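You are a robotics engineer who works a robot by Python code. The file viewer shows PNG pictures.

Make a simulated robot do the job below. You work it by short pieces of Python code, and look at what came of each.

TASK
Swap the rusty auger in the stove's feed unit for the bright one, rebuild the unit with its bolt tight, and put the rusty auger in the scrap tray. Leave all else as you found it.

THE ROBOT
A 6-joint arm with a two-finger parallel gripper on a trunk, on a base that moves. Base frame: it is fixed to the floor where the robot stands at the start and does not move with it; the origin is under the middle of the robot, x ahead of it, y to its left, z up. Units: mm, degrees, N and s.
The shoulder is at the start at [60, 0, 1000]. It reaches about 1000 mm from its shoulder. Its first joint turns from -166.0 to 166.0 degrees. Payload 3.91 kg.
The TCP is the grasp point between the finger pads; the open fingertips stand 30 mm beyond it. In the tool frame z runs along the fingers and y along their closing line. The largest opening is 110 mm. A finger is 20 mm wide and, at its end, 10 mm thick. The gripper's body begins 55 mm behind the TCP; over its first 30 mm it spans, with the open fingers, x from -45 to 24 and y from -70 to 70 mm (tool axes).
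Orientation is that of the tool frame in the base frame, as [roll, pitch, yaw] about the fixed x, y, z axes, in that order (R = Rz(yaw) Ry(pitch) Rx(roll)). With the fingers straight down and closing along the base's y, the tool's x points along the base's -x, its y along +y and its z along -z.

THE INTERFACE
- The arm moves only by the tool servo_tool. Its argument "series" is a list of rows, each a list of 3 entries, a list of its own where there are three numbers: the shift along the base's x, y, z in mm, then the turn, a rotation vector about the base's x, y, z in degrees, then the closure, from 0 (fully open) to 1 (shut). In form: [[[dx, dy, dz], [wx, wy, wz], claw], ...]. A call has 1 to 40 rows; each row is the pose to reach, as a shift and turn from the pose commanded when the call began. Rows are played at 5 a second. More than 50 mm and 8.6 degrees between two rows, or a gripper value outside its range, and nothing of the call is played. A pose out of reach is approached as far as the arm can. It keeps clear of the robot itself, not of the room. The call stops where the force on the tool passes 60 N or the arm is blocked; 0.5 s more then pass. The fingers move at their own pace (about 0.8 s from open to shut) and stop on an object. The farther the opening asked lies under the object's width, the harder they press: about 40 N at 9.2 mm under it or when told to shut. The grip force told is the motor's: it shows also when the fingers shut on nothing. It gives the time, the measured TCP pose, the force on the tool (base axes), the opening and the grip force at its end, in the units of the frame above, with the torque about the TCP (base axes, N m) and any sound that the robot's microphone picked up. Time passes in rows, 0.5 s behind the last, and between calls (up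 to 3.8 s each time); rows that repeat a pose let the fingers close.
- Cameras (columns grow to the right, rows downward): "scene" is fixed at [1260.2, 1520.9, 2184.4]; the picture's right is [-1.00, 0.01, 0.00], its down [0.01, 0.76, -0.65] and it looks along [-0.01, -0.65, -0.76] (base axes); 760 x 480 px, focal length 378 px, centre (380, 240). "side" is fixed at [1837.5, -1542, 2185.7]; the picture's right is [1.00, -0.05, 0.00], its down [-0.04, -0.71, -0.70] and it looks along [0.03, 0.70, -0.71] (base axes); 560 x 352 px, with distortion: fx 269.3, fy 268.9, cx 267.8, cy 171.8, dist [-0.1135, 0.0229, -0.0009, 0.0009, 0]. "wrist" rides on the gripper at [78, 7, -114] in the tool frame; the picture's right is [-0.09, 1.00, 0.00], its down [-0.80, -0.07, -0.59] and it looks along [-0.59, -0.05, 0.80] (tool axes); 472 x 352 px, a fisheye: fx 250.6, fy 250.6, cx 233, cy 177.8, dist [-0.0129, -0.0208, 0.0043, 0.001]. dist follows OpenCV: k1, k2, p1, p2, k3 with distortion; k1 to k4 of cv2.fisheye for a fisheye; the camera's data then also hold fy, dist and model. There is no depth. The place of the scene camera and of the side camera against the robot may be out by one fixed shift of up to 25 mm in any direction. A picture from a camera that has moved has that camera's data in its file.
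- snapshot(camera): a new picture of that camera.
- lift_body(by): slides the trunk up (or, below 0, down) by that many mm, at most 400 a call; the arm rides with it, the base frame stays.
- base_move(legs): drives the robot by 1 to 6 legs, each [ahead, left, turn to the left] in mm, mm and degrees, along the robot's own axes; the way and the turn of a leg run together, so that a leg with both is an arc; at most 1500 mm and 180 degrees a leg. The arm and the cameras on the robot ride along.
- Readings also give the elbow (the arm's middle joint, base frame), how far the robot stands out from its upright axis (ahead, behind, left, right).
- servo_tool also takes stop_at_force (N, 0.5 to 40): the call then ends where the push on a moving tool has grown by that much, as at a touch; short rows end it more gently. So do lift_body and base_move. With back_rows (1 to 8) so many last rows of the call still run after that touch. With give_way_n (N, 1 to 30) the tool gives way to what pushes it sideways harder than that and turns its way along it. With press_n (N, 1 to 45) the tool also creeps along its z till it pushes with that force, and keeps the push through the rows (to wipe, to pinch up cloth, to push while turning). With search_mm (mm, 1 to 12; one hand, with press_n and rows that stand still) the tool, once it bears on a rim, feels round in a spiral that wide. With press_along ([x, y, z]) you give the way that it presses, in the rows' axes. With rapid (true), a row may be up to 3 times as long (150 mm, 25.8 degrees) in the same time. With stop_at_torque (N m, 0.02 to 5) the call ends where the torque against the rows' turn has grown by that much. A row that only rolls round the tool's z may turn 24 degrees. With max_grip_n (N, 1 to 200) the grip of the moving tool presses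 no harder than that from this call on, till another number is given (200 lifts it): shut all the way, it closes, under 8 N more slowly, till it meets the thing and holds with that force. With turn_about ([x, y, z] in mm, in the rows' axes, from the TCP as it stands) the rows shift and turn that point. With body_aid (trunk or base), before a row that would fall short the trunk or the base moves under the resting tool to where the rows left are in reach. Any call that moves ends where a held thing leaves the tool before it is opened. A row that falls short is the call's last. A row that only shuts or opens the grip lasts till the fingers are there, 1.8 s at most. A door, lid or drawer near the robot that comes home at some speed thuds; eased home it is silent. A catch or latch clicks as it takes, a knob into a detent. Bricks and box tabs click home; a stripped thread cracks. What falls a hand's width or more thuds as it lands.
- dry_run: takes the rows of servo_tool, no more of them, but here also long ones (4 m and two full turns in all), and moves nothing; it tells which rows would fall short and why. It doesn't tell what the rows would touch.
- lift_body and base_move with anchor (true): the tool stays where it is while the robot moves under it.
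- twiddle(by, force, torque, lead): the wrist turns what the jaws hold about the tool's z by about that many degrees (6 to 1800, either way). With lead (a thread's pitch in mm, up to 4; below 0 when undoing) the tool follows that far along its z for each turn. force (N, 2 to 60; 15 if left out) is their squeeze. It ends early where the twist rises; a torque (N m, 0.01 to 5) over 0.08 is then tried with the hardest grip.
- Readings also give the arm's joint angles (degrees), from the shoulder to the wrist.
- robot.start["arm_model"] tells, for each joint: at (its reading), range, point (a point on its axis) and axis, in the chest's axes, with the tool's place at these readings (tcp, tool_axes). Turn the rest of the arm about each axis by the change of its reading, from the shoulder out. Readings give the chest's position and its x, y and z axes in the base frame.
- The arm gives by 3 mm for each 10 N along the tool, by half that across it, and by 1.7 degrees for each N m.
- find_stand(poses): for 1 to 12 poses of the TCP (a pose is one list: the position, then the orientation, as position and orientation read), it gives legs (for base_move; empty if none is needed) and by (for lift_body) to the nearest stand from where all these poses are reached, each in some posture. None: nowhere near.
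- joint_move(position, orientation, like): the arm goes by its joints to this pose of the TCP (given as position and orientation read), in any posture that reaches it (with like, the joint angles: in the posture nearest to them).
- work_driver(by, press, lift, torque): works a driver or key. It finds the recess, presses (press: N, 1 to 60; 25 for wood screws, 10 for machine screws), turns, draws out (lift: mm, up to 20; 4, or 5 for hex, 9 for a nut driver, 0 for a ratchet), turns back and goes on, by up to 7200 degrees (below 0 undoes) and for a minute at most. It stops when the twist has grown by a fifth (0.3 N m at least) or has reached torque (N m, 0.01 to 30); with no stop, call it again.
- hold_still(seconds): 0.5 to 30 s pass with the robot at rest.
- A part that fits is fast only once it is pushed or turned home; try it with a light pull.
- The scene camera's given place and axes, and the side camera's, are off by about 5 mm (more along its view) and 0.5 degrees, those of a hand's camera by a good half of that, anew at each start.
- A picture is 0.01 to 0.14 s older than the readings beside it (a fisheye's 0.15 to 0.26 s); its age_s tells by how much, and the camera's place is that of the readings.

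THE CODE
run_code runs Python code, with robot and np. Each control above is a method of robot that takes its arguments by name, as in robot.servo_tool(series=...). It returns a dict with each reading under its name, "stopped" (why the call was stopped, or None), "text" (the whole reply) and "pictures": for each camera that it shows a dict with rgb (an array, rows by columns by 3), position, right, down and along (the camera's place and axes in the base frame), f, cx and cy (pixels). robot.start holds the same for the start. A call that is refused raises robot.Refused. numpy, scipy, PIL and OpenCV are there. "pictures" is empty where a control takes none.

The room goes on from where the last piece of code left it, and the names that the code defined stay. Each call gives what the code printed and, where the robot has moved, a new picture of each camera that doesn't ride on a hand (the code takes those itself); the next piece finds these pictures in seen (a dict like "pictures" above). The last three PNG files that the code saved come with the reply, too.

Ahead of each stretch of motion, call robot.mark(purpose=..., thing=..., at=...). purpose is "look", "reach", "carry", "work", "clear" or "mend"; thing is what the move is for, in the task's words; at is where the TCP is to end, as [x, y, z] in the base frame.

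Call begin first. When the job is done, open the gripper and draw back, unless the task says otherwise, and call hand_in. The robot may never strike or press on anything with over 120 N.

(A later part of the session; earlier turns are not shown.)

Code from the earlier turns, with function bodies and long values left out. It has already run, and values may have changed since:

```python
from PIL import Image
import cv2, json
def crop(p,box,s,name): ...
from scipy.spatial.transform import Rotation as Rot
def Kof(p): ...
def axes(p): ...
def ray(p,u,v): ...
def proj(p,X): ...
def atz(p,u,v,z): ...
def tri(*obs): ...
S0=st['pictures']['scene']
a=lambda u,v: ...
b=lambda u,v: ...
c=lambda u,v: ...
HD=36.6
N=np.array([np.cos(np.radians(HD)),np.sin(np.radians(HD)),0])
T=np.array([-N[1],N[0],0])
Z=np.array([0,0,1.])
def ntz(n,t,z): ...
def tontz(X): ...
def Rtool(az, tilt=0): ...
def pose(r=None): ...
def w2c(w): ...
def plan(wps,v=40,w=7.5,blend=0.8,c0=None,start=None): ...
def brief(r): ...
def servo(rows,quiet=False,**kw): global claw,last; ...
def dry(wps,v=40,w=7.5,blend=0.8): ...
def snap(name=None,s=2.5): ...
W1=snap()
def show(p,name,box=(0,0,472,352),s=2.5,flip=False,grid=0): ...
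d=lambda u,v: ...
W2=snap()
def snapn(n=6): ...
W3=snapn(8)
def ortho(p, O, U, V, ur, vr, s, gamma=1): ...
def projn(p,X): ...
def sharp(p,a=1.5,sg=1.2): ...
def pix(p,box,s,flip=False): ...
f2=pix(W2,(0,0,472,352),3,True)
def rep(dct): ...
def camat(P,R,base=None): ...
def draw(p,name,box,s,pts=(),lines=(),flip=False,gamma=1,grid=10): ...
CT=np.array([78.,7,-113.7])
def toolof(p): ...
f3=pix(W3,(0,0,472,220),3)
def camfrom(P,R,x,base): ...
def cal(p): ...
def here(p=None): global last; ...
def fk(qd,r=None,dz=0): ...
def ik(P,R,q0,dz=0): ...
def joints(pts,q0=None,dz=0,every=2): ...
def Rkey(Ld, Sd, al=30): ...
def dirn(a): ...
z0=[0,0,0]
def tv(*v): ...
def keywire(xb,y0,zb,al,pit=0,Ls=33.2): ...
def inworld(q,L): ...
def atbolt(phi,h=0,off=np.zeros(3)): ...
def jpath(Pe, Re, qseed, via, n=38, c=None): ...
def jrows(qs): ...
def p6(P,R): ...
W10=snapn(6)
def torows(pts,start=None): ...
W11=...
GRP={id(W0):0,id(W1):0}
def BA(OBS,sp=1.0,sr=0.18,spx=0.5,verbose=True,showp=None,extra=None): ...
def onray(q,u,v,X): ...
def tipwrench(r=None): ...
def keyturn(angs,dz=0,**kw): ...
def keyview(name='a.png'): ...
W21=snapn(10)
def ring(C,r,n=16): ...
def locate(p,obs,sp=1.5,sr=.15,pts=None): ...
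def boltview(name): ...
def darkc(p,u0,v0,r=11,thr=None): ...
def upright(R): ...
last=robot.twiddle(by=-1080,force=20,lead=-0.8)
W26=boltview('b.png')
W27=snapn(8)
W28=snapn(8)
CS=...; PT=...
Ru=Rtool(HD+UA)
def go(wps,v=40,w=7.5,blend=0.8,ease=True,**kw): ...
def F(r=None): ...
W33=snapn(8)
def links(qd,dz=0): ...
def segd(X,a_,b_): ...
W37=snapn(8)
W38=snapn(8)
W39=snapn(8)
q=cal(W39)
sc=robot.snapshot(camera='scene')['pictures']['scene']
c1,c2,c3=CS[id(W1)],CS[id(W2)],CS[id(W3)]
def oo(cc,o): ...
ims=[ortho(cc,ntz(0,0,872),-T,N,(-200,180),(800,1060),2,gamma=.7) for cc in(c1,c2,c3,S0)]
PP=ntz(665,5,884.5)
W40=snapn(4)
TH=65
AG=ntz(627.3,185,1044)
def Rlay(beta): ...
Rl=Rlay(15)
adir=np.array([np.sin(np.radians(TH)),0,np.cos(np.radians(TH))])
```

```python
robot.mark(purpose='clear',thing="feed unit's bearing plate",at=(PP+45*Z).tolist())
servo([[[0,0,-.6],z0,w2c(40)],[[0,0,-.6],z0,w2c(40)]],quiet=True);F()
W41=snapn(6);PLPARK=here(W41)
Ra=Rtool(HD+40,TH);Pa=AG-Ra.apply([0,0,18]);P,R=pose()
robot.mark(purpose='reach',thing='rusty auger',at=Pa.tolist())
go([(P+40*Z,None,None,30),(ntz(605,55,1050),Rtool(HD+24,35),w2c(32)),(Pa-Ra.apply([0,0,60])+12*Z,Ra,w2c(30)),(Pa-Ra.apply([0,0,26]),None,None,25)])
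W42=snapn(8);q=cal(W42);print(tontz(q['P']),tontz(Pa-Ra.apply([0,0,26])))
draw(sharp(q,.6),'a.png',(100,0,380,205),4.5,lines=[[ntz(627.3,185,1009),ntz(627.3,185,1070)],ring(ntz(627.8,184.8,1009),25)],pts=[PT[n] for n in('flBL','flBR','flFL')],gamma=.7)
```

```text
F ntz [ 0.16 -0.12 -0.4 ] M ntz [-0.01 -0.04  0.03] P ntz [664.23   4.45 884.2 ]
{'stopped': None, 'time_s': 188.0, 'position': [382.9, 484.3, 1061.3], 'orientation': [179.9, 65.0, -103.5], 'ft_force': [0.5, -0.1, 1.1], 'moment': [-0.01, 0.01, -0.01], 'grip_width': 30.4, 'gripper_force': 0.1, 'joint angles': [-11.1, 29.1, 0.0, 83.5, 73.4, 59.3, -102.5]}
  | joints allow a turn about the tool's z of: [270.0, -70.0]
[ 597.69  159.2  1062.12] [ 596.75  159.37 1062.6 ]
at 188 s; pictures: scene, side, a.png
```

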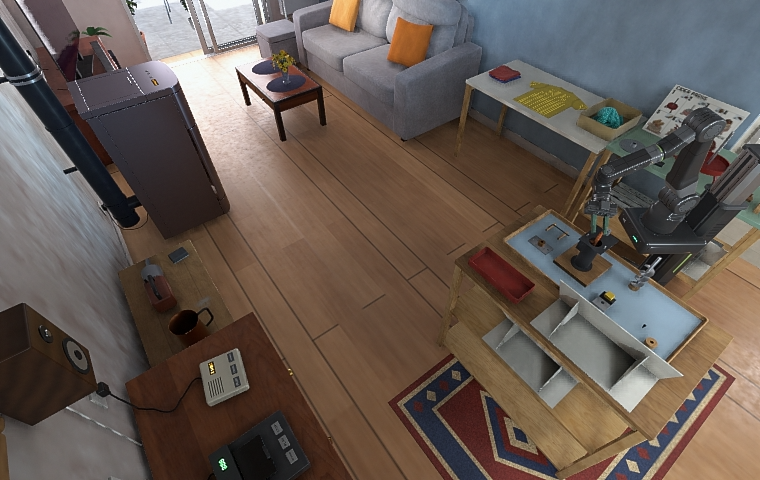

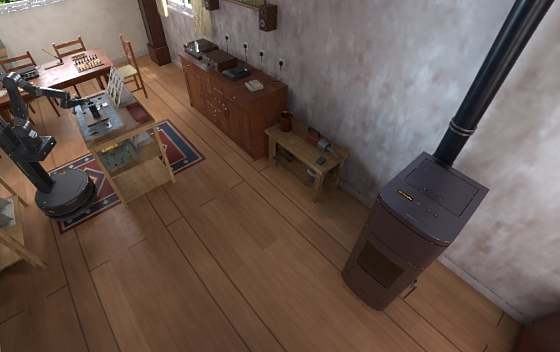

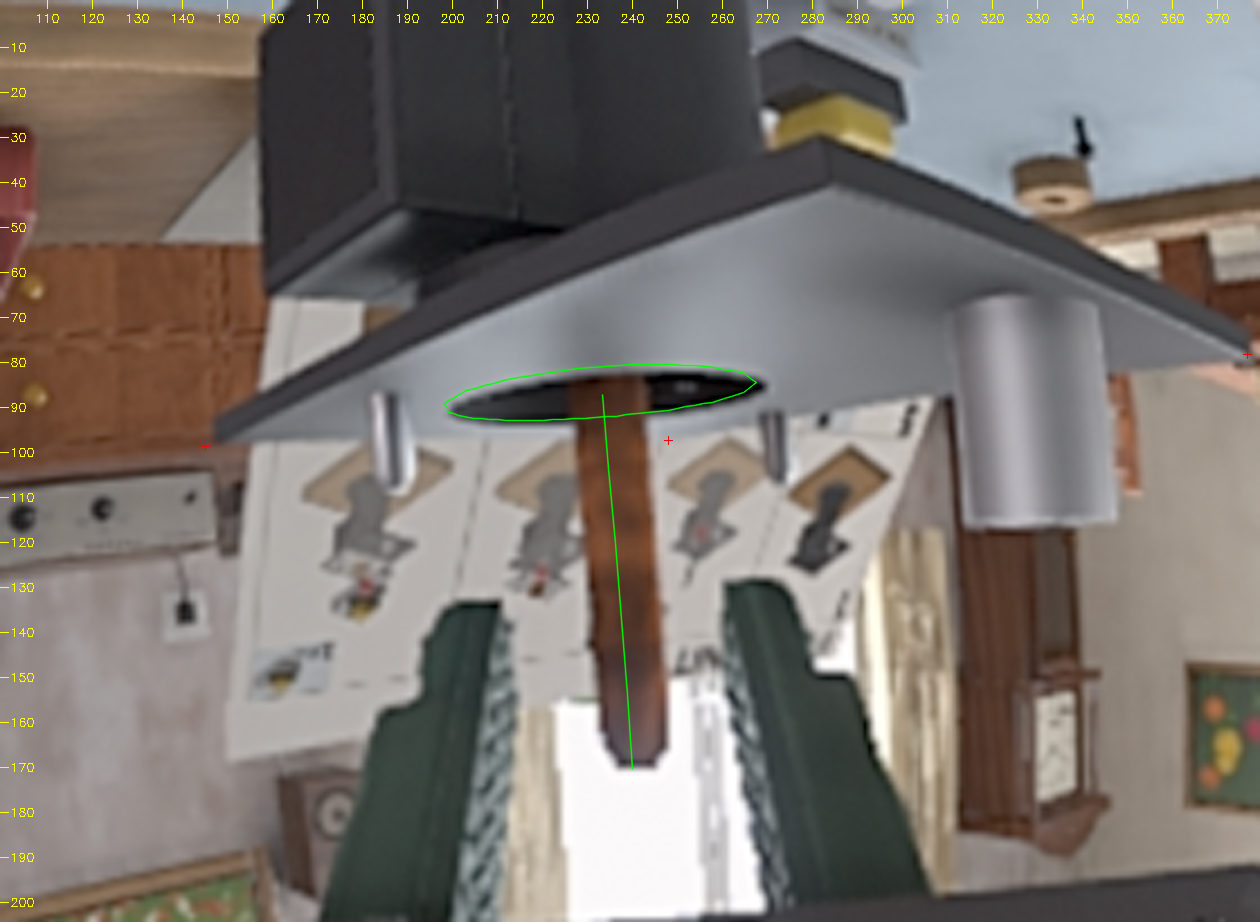

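```python
P,R=pose();dl=Pa-q['P']+R.apply([0,.5,0]);print(R.inv().apply(dl))
servo([[(dl*.5).tolist(),z0,w2c(26)],[(dl*.9).tolist(),z0,w2c(22)],[dl.tolist(),z0,w2c(22)]]+[[dl.tolist(),z0,1]]*3);F()
W43=snapn(4)
robot.mark(purpose='carry',thing='rusty auger',at=(ntz(950,85,868)-Rl.apply([0,0,18])).tolist())
servo([[[0,0,z],z0,1] for z in(2,5,10,15,20,25)],stop_at_force=15);F()
W44=snapn(4);draw(sharp(cal(W44),.6),'a.png',(100,0,380,205),4,gamma=.7)
```

```text
[-0.17  1.23 25.24]
{'stopped': None, 'time_s': 190.2, 'position': [388.2, 506.1, 1052.5], 'orientation': [179.5, 65.3, -103.9], 'ft_force': [0.8, -1.6, 2.0], 'mean force': [0.09, -0.66, 0.89], 'moment': [-0.11, -0.02, 0.0], 'grip_width': 10.9, 'gripper_force': 40.2, 'joint angles': [-13.4, 30.9, 0.0, 82.7, 74.9, 57.1, -103.0]}
  | mean force: [0.09, -0.66, 0.89] | joints allow a turn about the tool's z of: [270.0, -70.0]
  F ntz [-0.32 -0.58  0.89] M ntz [-0.1   0.05  0.  ] P ntz [ 613.4   174.85 1052.5 ]
{'stopped': None, 'time_s': 191.9, 'position': [389.1, 507.0, 1075.1], 'orientation': [179.4, 65.3, -103.9], 'ft_force': [-0.4, -0.1, -3.5], 'moment': [-0.06, 0.03, -0.01], 'grip_width': 10.9, 'gripper_force': 40.2, 'joint angles': [-13.7, 28.9, 0.0, 81.4, 72.9, 57.8, -99.1]}
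  | joints allow a turn about the tool's z of: [270.0, -70.0]
  F ntz [-0.38  0.16 -3.5 ] M ntz [-0.03  0.06 -0.01] P ntz [ 614.66  175.04 1075.1 ]
at 192 s; pictures: scene, side, a.png
```

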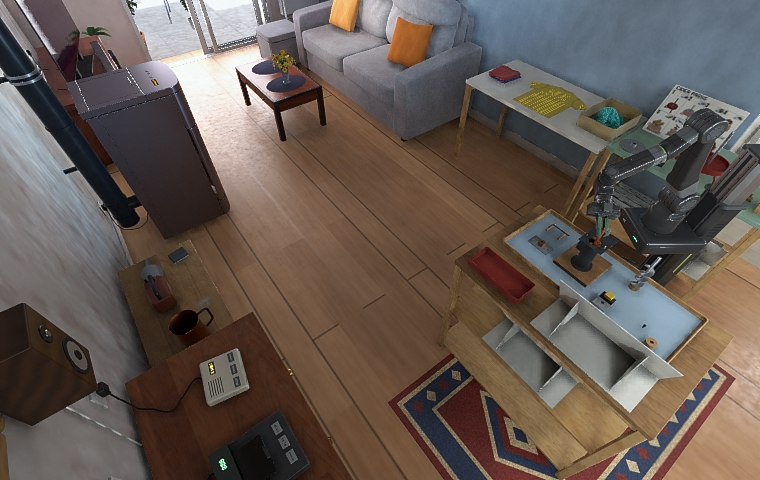

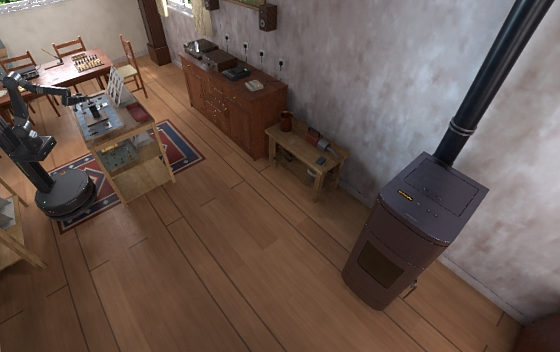

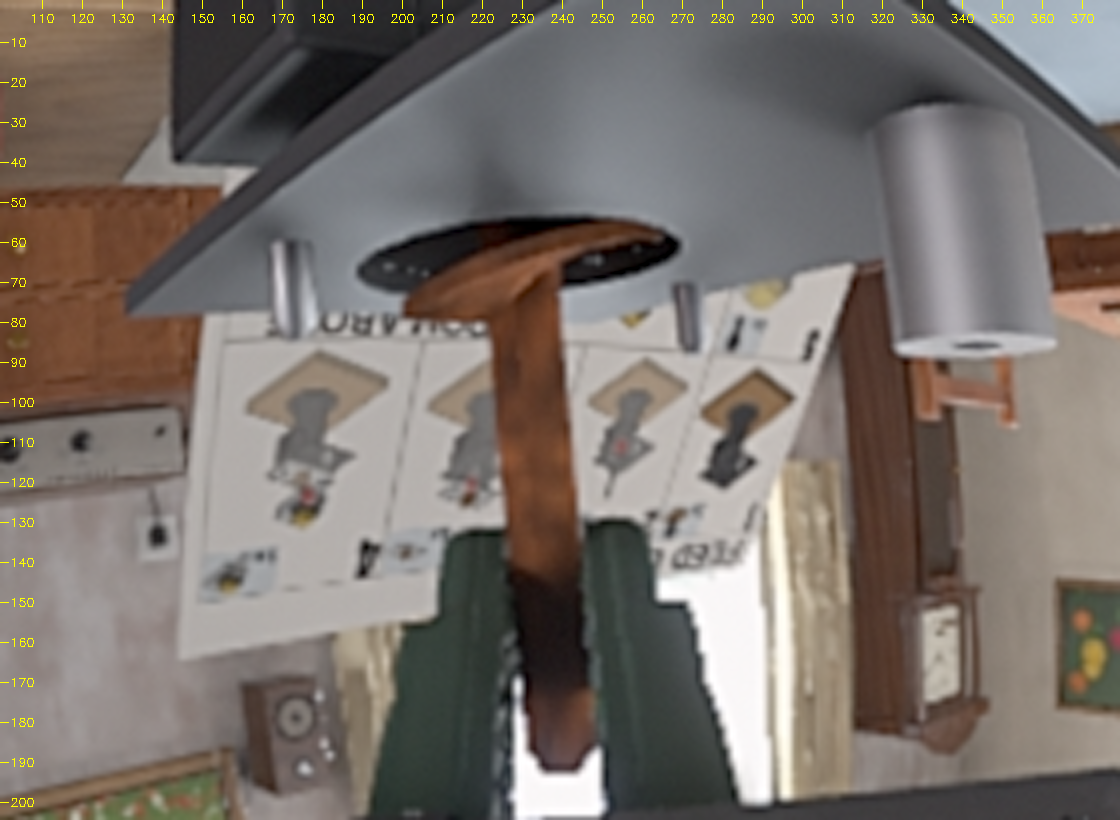

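```python
servo([[[0,0,z],z0,1] for z in(8,22,40,58,76,94,112,130,146,156,160)]);F()
W45=snapn(4);draw(sharp(cal(W45),.6),'a.png',(100,0,380,205),3,gamma=.7)
sc=robot.snapshot(camera='scene')['pictures']['scene'];crop(sc,(550,160,680,290),7,'b.png')
sd=robot.snapshot(camera='side')['pictures']['side'];crop(sd,(20,50,170,220),5,'c.png')
print(last['robot x, y, heading'],tontz(np.r_[last['robot x, y, heading'][:2],0]),last['chest position'],last['stands out'])
```

```text
{'stopped': None, 'time_s': 194.4, 'position': [389.0, 506.3, 1233.8], 'orientation': [179.4, 65.2, -103.9], 'ft_force': [1.2, 0.4, -3.7], 'moment': [-0.06, -0.02, 0.0], 'grip_width': 10.9, 'gripper_force': 39.8, 'joint angles': [-15.2, 19.7, 0.0, 67.9, 61.3, 65.4, -74.5]}
  | joints allow a turn about the tool's z of: [240.0, -90.0]
  F ntz [ 1.2  -0.39 -3.7 ] M ntz [-0.06  0.02  0.  ] P ntz [ 614.16  174.54 1233.8 ]
[-171.1, 234.5, 0.1] [  2.45 290.27   0.  ] [-168.7, 234.4, 991.3] [603.0, 280.0, 307.0, 280.0]
at 194 s; pictures: scene, side, a.png, b.png, c.png
```

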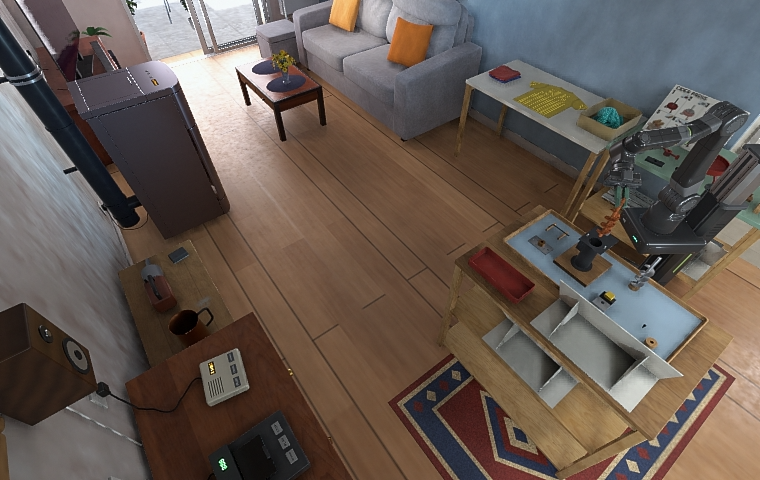

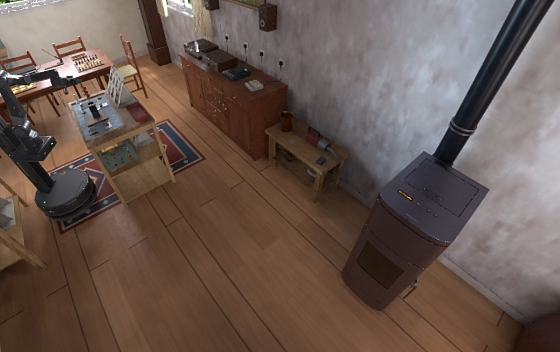

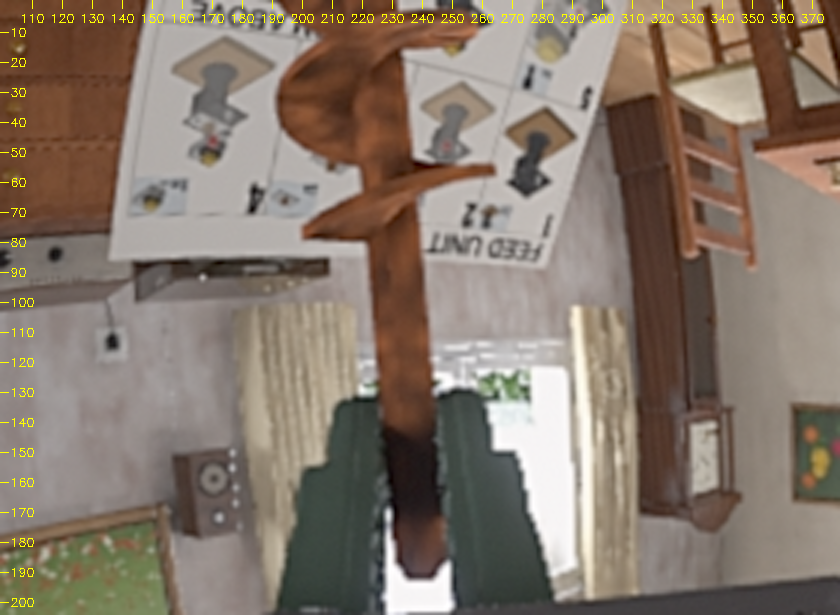

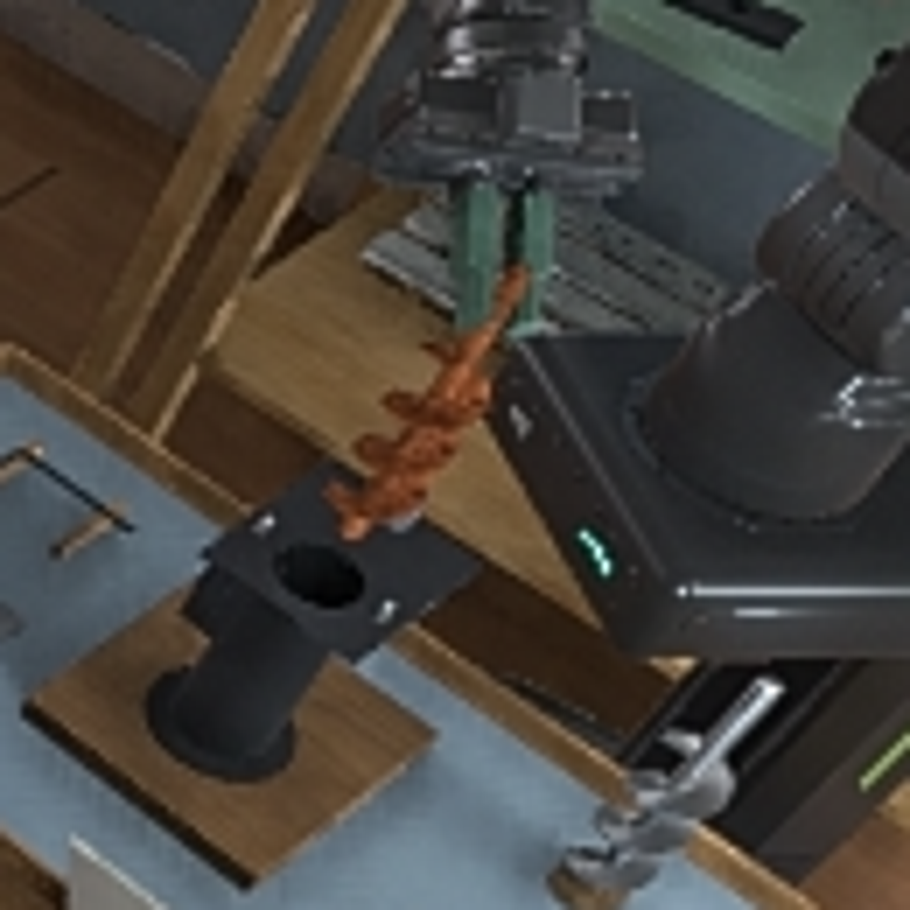

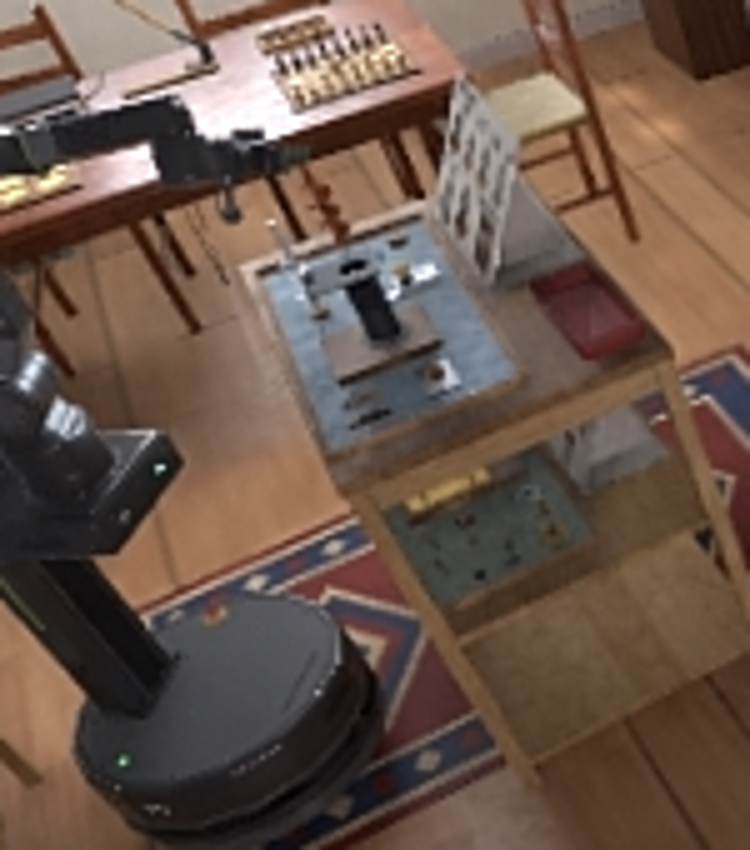

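```python
dv=ntz(80,-25,0)
last=robot.base_move(legs=[[float(dv[0]),float(dv[1]),0]]);brief(last);print(last['robot x, y, heading'])
GRP.update({id(p):2 for p in(W10,W11,W21,W26,W27,W28,W33,W37,W38,W39,W42)})
def lay(el,h,beta=28,n=952,t=-98):
    # el: degrees by which the held end is raised; h: height of the foot over its resting height
    R=Rot.from_rotvec(-T*np.radians(beta))*Rtool(HD+90,TH-90+el)
    foot=ntz(n,t,868+h);return foot-R.apply(adir*177+[0,0,18]),R
wp=[(ntz(790,60,1170),lay(65,0,12)[1]),lay(25,55,24)]
pts=plan(wp+[lay(0,0)]);qq=joints(pts,every=3);print([tontz(x).round() for x in links(qq)])
print([tontz(p_+r_.apply(adir*177+[0,0,18])).round() for p_,r_,_ in pts[::2]])
t_=robot.dry_run(series=torows(pts))['text'];print(t_)
if 'every row' in t_:
    go(wp,v=35,w=6);F()
    W46=snapn(4);q=cal(W46)
    TR=[ntz(893,143,877),ntz(1005,143,877),ntz(1010,-122,877),ntz(897,-122,877),ntz(893,143,877)]
    draw(sharp(q,.6),'a.png',(60,0,420,205),3.5,gamma=.7,lines=[TR,[q['P']+q['R'].apply(adir*s+[0,0,18]) for s in(-26,177)]],grid=20)
    sc=robot.snapshot(camera='scene')['pictures']['scene'];crop(sc,(440,180,600,340),6,'b.png')
```

```text
{'stopped': None, 'time_s': 195.8, 'position': [467.5, 534.6, 1233.6], 'orientation': [179.3, 65.3, -104.0], 'ft_force': [-0.5, 0.7, -3.2], 'moment': [-0.04, 0.06, 0.02], 'grip_width': 10.9, 'gripper_force': 39.8, 'joint angles': [-15.2, 19.7, 0.0, 67.9, 61.4, 65.4, -74.6]}
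[-93.3, 262.6, 0.2]
0 [ 698.  146. 1231.] [-13.  22.  65.  62.  69. -76.] 0.0
3 [ 736.  111. 1206.] [-12.  35.  47.  56.  86. -87.] 0.0
6 [ 775.   74. 1180.] [-13.  49.  23.  48. 105. -96.] 0.0
9 [ 831.   61. 1117.] [ -18.   57.   16.   32.   99. -104.] 0.0
12 [ 897.   62. 1030.] [ -26.   60.   24.   11.   75. -102.] 0.0
15 [934.  78. 926.] [-33.  66.  36. -18.  52. -81.] 0.0
17 [944.  87. 882.] [-36.  71.  38. -33.  48. -67.] 0.0
[array([131., 239., 988.]), array([ 522.,  235., 1175.]), array([ 615.,  232., 1091.]), array([ 857.,  173., 1046.]), array([887., 144., 990.])]
[array([ 711.,  155., 1046.]), array([ 736.,  111., 1030.]), array([ 767.,   64., 1016.]), array([ 803.,   21., 1005.]), array([847., -21., 984.]), array([895., -58., 953.]), array([937., -89., 930.]), array([ 953., -102.,  902.]), array([952., -99., 873.])]
every row is in reach
{'stopped': None, 'time_s': 200.8, 'position': [696.1, 594.1, 1010.0], 'orientation': [-156.1, 0.2, -53.2], 'ft_force': [-0.1, 0.3, -3.2], 'moment': [0.17, 0.18, 0.0], 'grip_width': 10.9, 'gripper_force': 40.0, 'joint angles': [-28.3, 60.9, 0.0, 27.7, 3.9, 67.7, -99.1]}
  | joints allow a turn about the tool's z of: [270.0, -70.0]
  F ntz [ 0.1  0.3 -3.2] M ntz [0.24 0.04 0.  ] P ntz [ 913.06   61.92 1010.  ]
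at 201 s; pictures: scene, side, a.png, b.png
```

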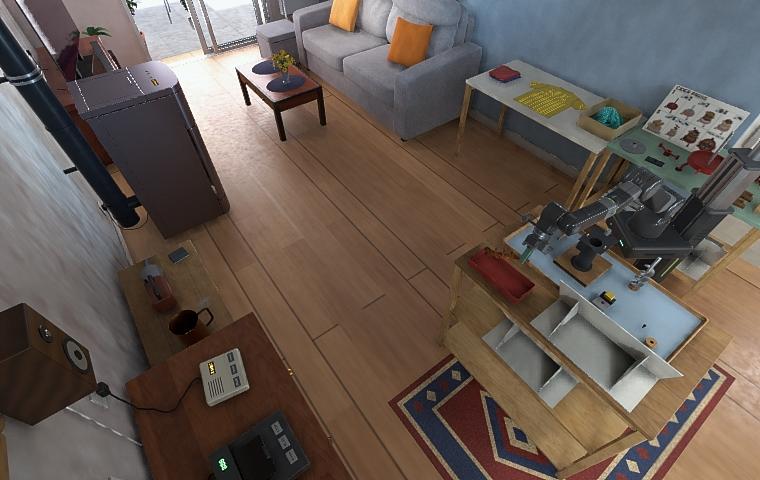

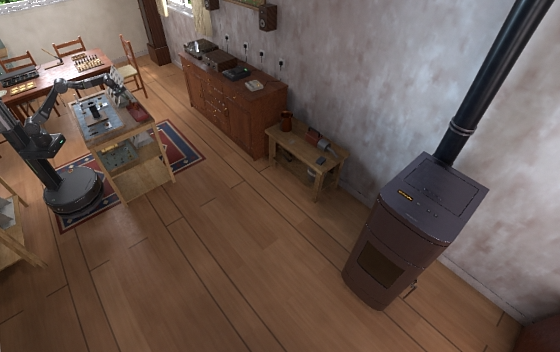

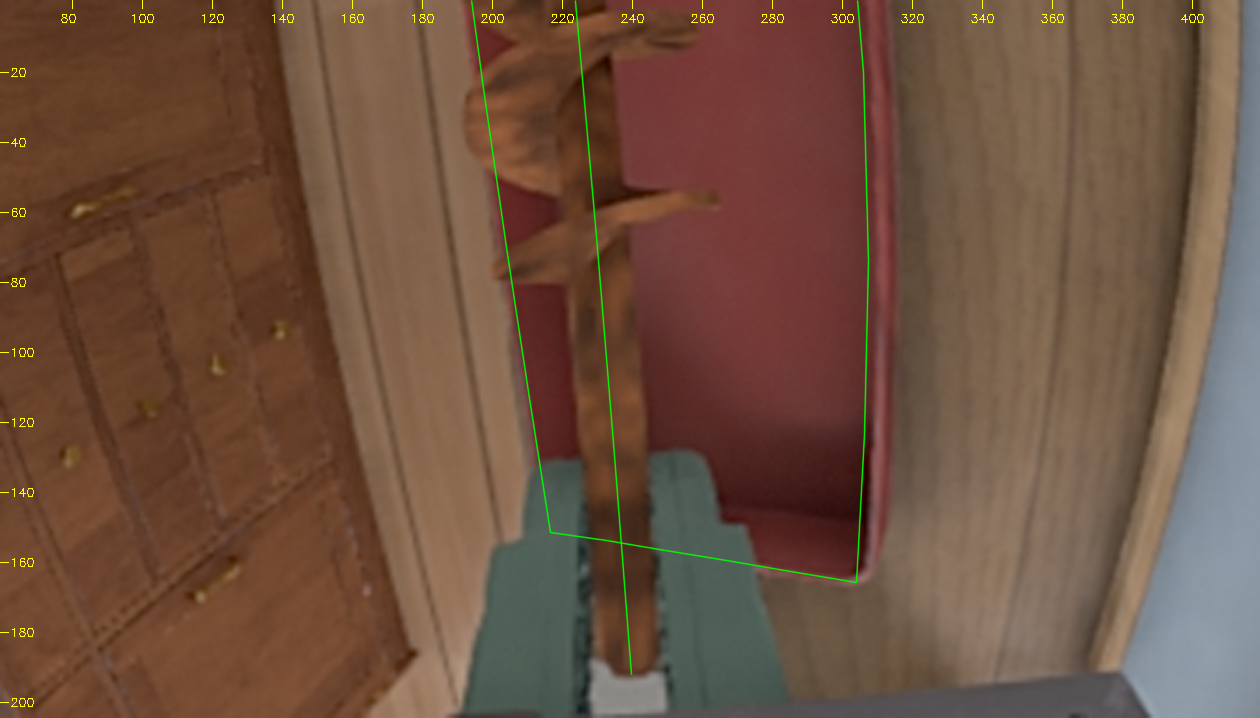

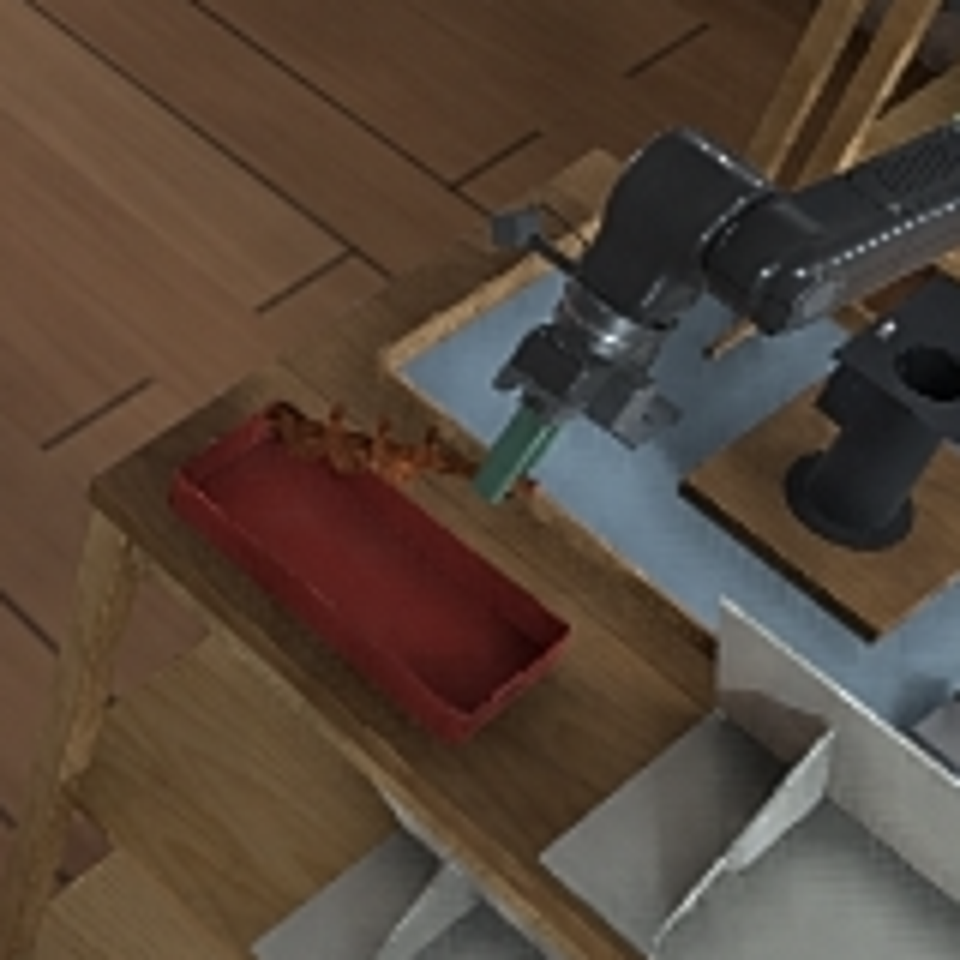

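```python
R15=lay(15,0,26)[1];Pend=ntz(953,80,868)-R15.apply([0,0,18])
for dz in(0,60,110):
    qq,e=ik(Pend,R15,last['joint angles'],dz);Lk=links(qq,dz);fa=(Lk[3]-Lk[2])/np.linalg.norm(Lk[3]-Lk[2]);ax=np.cross(fa,R15.apply([0,0,1]));ax/=np.linalg.norm(ax)
    print(dz,qq,e,'post',segd(ntz(553,186,1035),Lk[2]-110*fa,Lk[3]),'flange',segd(ntz(668,170,1009),Lk[2],Lk[3]),'pin',segd(ntz(628,225,1024),Lk[2]+50*ax,Lk[3]+50*ax),'outer',tontz(Lk[3]+100*ax))
print(last['trunk travel left (down, up)'])
```

```text
0 [-32.06  70.47   0.    31.9   -9.49  51.44 -87.83] 3.1070540979922523e-13 post 88.6567622711777 flange 88.53746731302482 pin 84.53321039210556 outer [ 889.67  213.05 1063.  ]
60 [-32.1   74.53   0.    33.44 -10.37  45.93 -86.5 ] 1.1346390137705637e-12 post 113.89880758559111 flange 104.67871793184287 pin 105.54162529882727 outer [ 889.95  212.96 1063.16]
110 [-32.13  78.56   0.    33.32 -11.14  42.09 -85.4 ] 1.9303172737771096e-10 post 131.27132795477206 flange 115.36414144355585 pin 119.81205780334415 outer [ 890.29  212.84 1063.35]
[-401.0, 139.0]
at 201 s; pictures: none, as the robot has not moved
```

```python
last=robot.lift_body(by=60,anchor=True);brief(last)
go([lay(15,8,26,n=953,t=-92)],v=25)
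servo([[[0,0,float(z)],z0,1] for z in np.arange(-2,-22.1,-2)],stop_at_force=2);F()
sc=robot.snapshot(camera='scene')['pictures']['scene'];crop(sc,(440,180,600,340),6,'b.png')
W47=snapn(4);q=cal(W47);print(tontz(q['P']+q['R'].apply(adir*177+[0,0,18])))
draw(sharp(q,.6),'a.png',(60,0,420,205),3,gamma=.7,lines=[TR],grid=20)
```

```text
{'stopped': None, 'time_s': 202.5, 'position': [696.4, 595.4, 1009.0], 'orientation': [-156.1, 0.2, -53.2], 'ft_force': [0.0, -0.3, -3.0], 'moment': [0.17, 0.2, -0.02], 'grip_width': 10.9, 'gripper_force': 39.7, 'joint angles': [-28.4, 63.0, 0.0, 32.9, 4.2, 60.4, -99.6]}
{'stopped': None, 'time_s': 204.0, 'position': [692.5, 617.9, 933.8], 'orientation': [-153.5, -9.0, -58.0], 'ft_force': [0.7, -0.1, -2.5], 'moment': [0.14, 0.19, 0.01], 'grip_width': 10.9, 'gripper_force': 40.4, 'joint angles': [-32.8, 67.0, 0.0, 41.3, -11.9, 45.4, -84.9]}
  | joints allow a turn about the tool's z of: [250.0, -80.0]
{'stopped': "stopped in row 11: the force on the tool changed by as much as was asked; the commanded pose now lies on the row's line, as far along as the tool got", 'time_s': 207.0, 'position': [692.2, 617.9, 914.3], 'orientation': [-153.5, -9.4, -58.0], 'ft_force': [0.5, -0.1, -1.4], 'moment': [0.05, 0.08, 0.02], 'grip_width': 10.9, 'gripper_force': 39.8, 'joint angles': [-32.9, 68.5, 0.0, 41.9, -13.0, 43.5, -83.9]}
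  | joints allow a turn about the tool's z of: [250.0, -80.0] | stopped in row 11: the force on the tool changed by as much as was asked; the commanded pose now lies on the row's line, as far along as the tool got
  F ntz [ 0.34 -0.38 -1.4 ] M ntz [0.09 0.03 0.02] P ntz [924.12  83.35 914.3 ]
[951.03 -93.31 859.08]
at 207 s; pictures: scene, side, b.png, a.png
```

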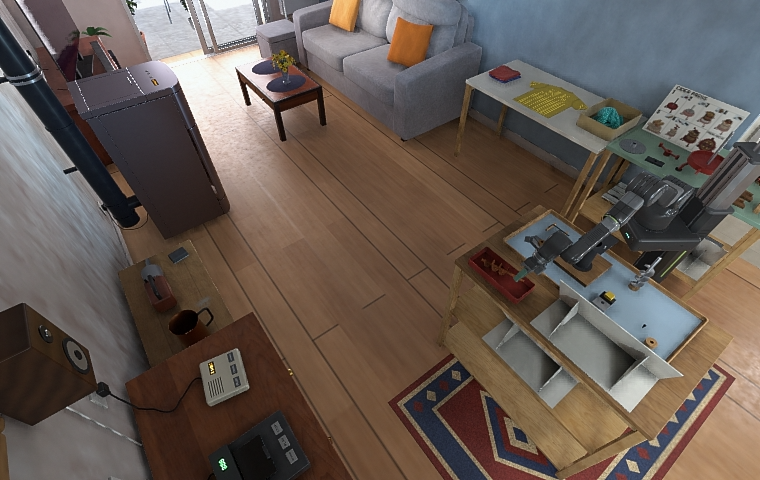

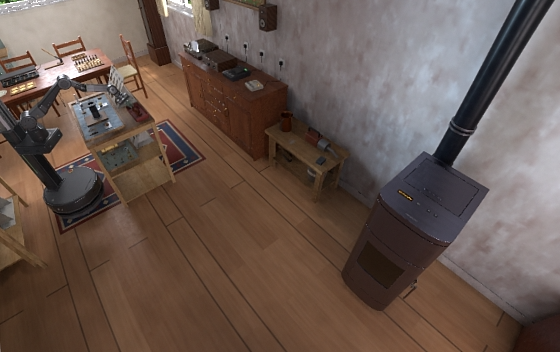

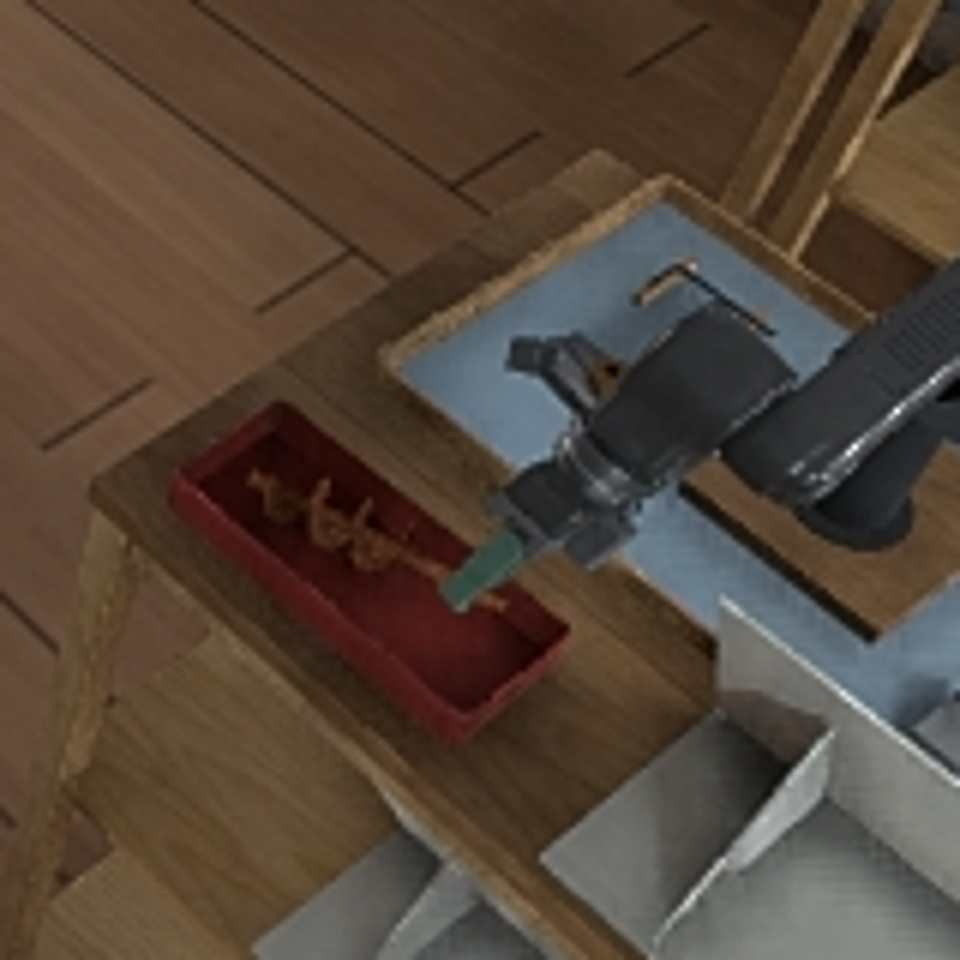

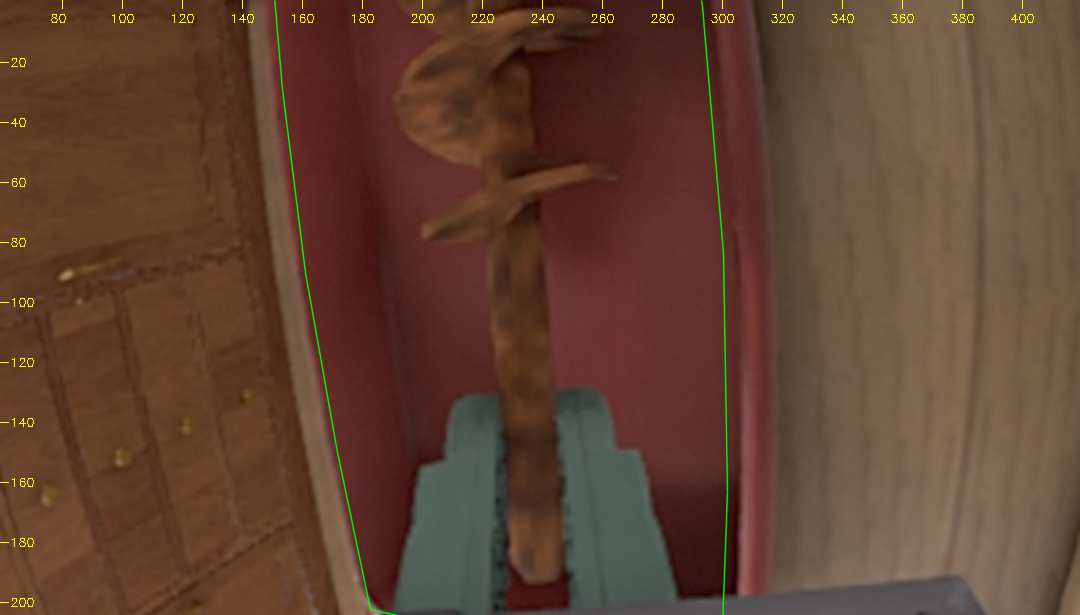

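```python
dl=ntz(17,5,-35)
servo([[(dl*s).round(2).tolist(),z0,1] for s in np.linspace(.12,1,9)],stop_at_force=7,max_grip_n=15);F()
W48=snapn(3);q=cal(W48);print(tontz(q['P']+q['R'].apply([0,0,18])))
if last['position'][2]<886:
    robot.mark(purpose='clear',thing='rusty auger',at=(pose()[0]+60*Z).tolist())
    P,R=pose()
    servo([[z0,z0,w2c(17)],[z0,z0,w2c(17)],[tv(0,0,-6),z0,w2c(22)],[tv(0,0,-22),z0,w2c(26)],[tv(0,0,-50),z0,w2c(30)]],max_grip_n=200);F()
W49=snapn(3);q=cal(W49)
draw(sharp(q,.6),'a.png',(60,0,420,205),3,gamma=.7,grid=20)
sc=robot.snapshot(camera='scene')['pictures']['scene'];crop(sc,(440,180,600,340),6,'b.png')
```

```text
{'stopped': None, 'time_s': 209.2, 'position': [701.5, 631.3, 880.6], 'orientation': [-153.3, -9.7, -58.1], 'ft_force': [-0.6, 0.3, 3.0], 'moment': [-0.13, -0.11, -0.05], 'grip_width': 11.2, 'gripper_force': 17.3, 'joint angles': [-33.4, 73.3, 0.0, 37.1, -13.8, 43.5, -82.9]}
  | joints allow a turn about the tool's z of: [250.0, -90.0]
  F ntz [-0.3  0.6  3. ] M ntz [-0.17 -0.01 -0.05] P ntz [939.57  88.57 880.6 ]
[950.34  82.57 865.66]
{'stopped': None, 'time_s': 211.5, 'position': [679.9, 624.2, 922.0], 'orientation': [-153.6, -9.2, -58.1], 'ft_force': [-0.3, 0.8, -0.5], 'moment': [0.01, -0.01, -0.01], 'grip_width': 30.2, 'gripper_force': 0.1, 'joint angles': [-34.0, 67.1, 0.0, 43.5, -13.4, 43.6, -82.5]}
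  | joints allow a turn about the tool's z of: [250.0, -90.0]
  F ntz [ 0.24  0.82 -0.5 ] M ntz [ 0.   -0.01 -0.01] P ntz [918.    95.75 922.  ]
at 212 s; pictures: scene, side, a.png, b.png
```

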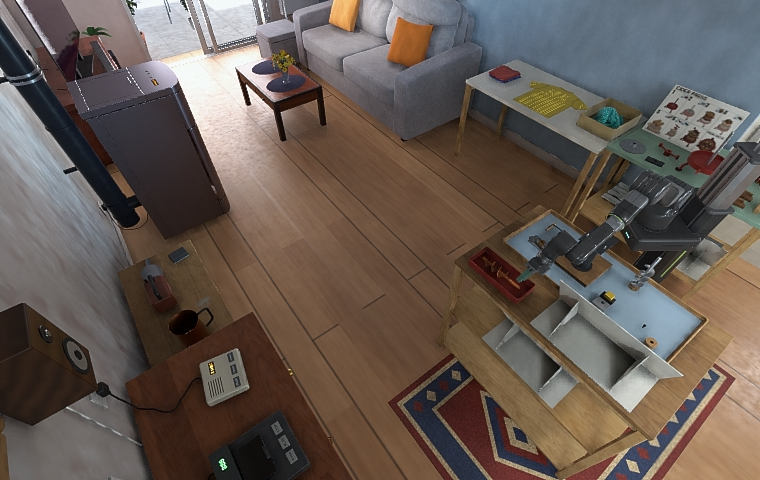

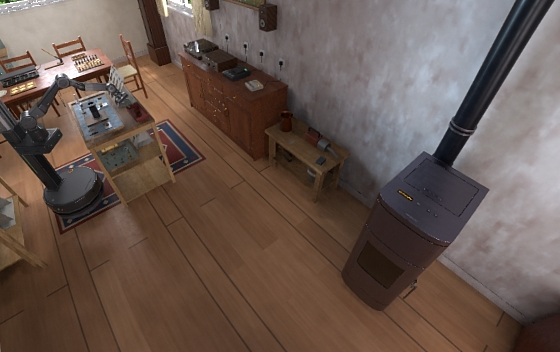

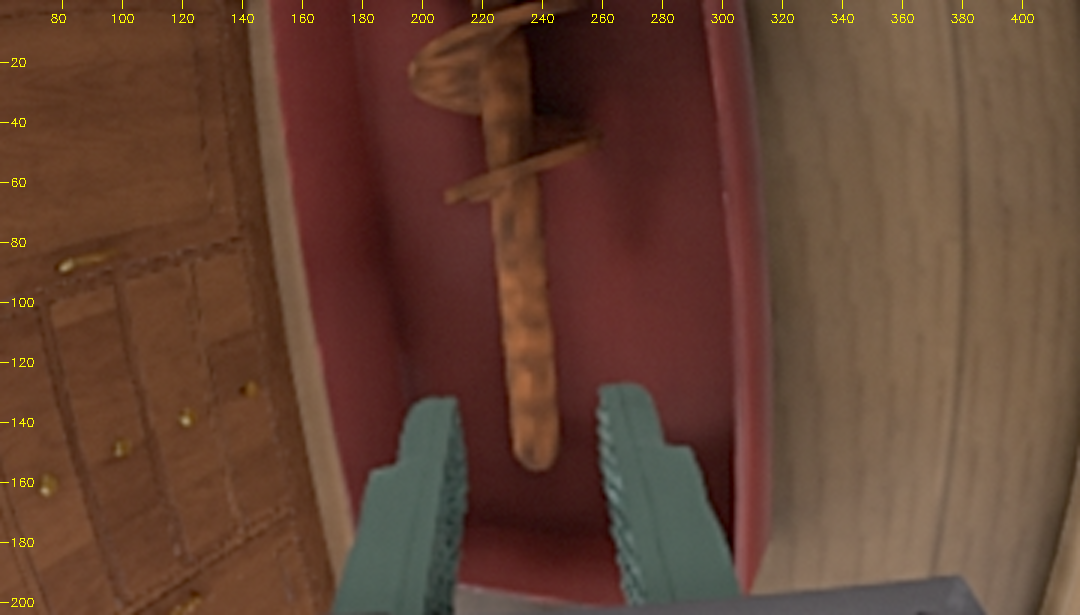

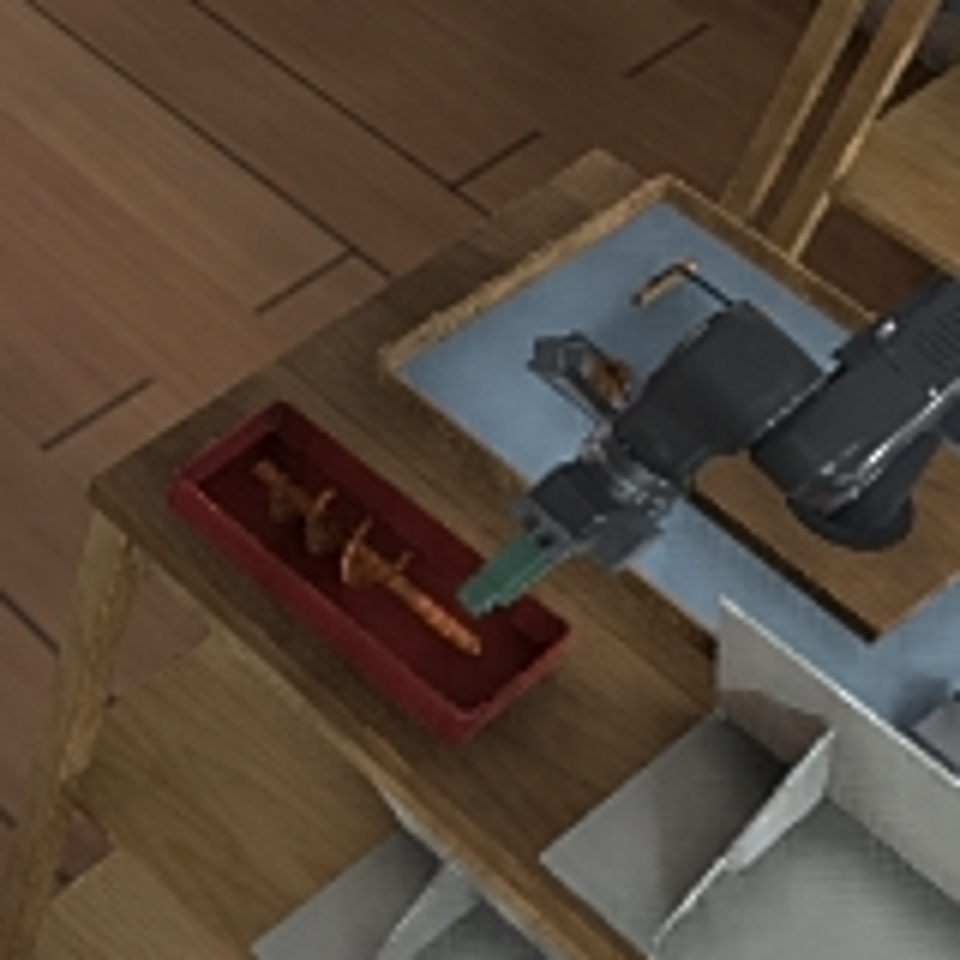

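```python
BA_=ntz(542.4,387.8,1048.4)
robot.mark(purpose='reach',thing='bright auger',at=(BA_-8*Z).tolist())
go([(ntz(875,105,1020),),(ntz(785,180,1105),Rtool(HD+15))],ease=False)
dv=ntz(-80,25,0)
last=robot.base_move(legs=[[float(dv[0]),float(dv[1]),0]]);brief(last);print(last['robot x, y, heading'])
W50=snapn(16);q=cal(W50);print(tontz(q['position']))
draw(sharp(q,.5),'a.png',(0,0,472,215),3,gamma=.7,grid=20,pts=[PT['flBL'],PT['flBR']],lines=[ring(ntz(627.8,184.8,1009),25)])
draw(q,'b.png',(180,0,280,70),11,gamma=.35,lines=[ring(ntz(627.8,184.8,1009),25)])
```

```text
{'stopped': None, 'time_s': 215.0, 'position': [523.3, 614.1, 1104.7], 'orientation': [-179.7, 0.1, -128.2], 'ft_force': [1.1, -0.2, -1.2], 'moment': [-0.04, 0.0, 0.0], 'grip_width': 30.2, 'gripper_force': 0.1, 'joint angles': [-38.2, 49.1, 0.0, 42.3, -0.3, 88.4, -13.6]}
  | joints allow a turn about the tool's z of: [180.0, -150.0]
{'stopped': None, 'time_s': 216.4, 'position': [445.3, 586.3, 1105.5], 'orientation': [-179.7, 0.1, -128.0], 'ft_force': [-0.3, 0.6, 0.1], 'moment': [0.01, 0.01, 0.0], 'grip_width': 30.2, 'gripper_force': 0.1, 'joint angles': [-38.2, 49.0, 0.0, 42.3, -0.3, 88.4, -13.7]}
[-166.2, 234.8, -0.1]
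[ 627.34  187.97 1224.15]
at 216 s; pictures: scene, side, a.png, b.png
```

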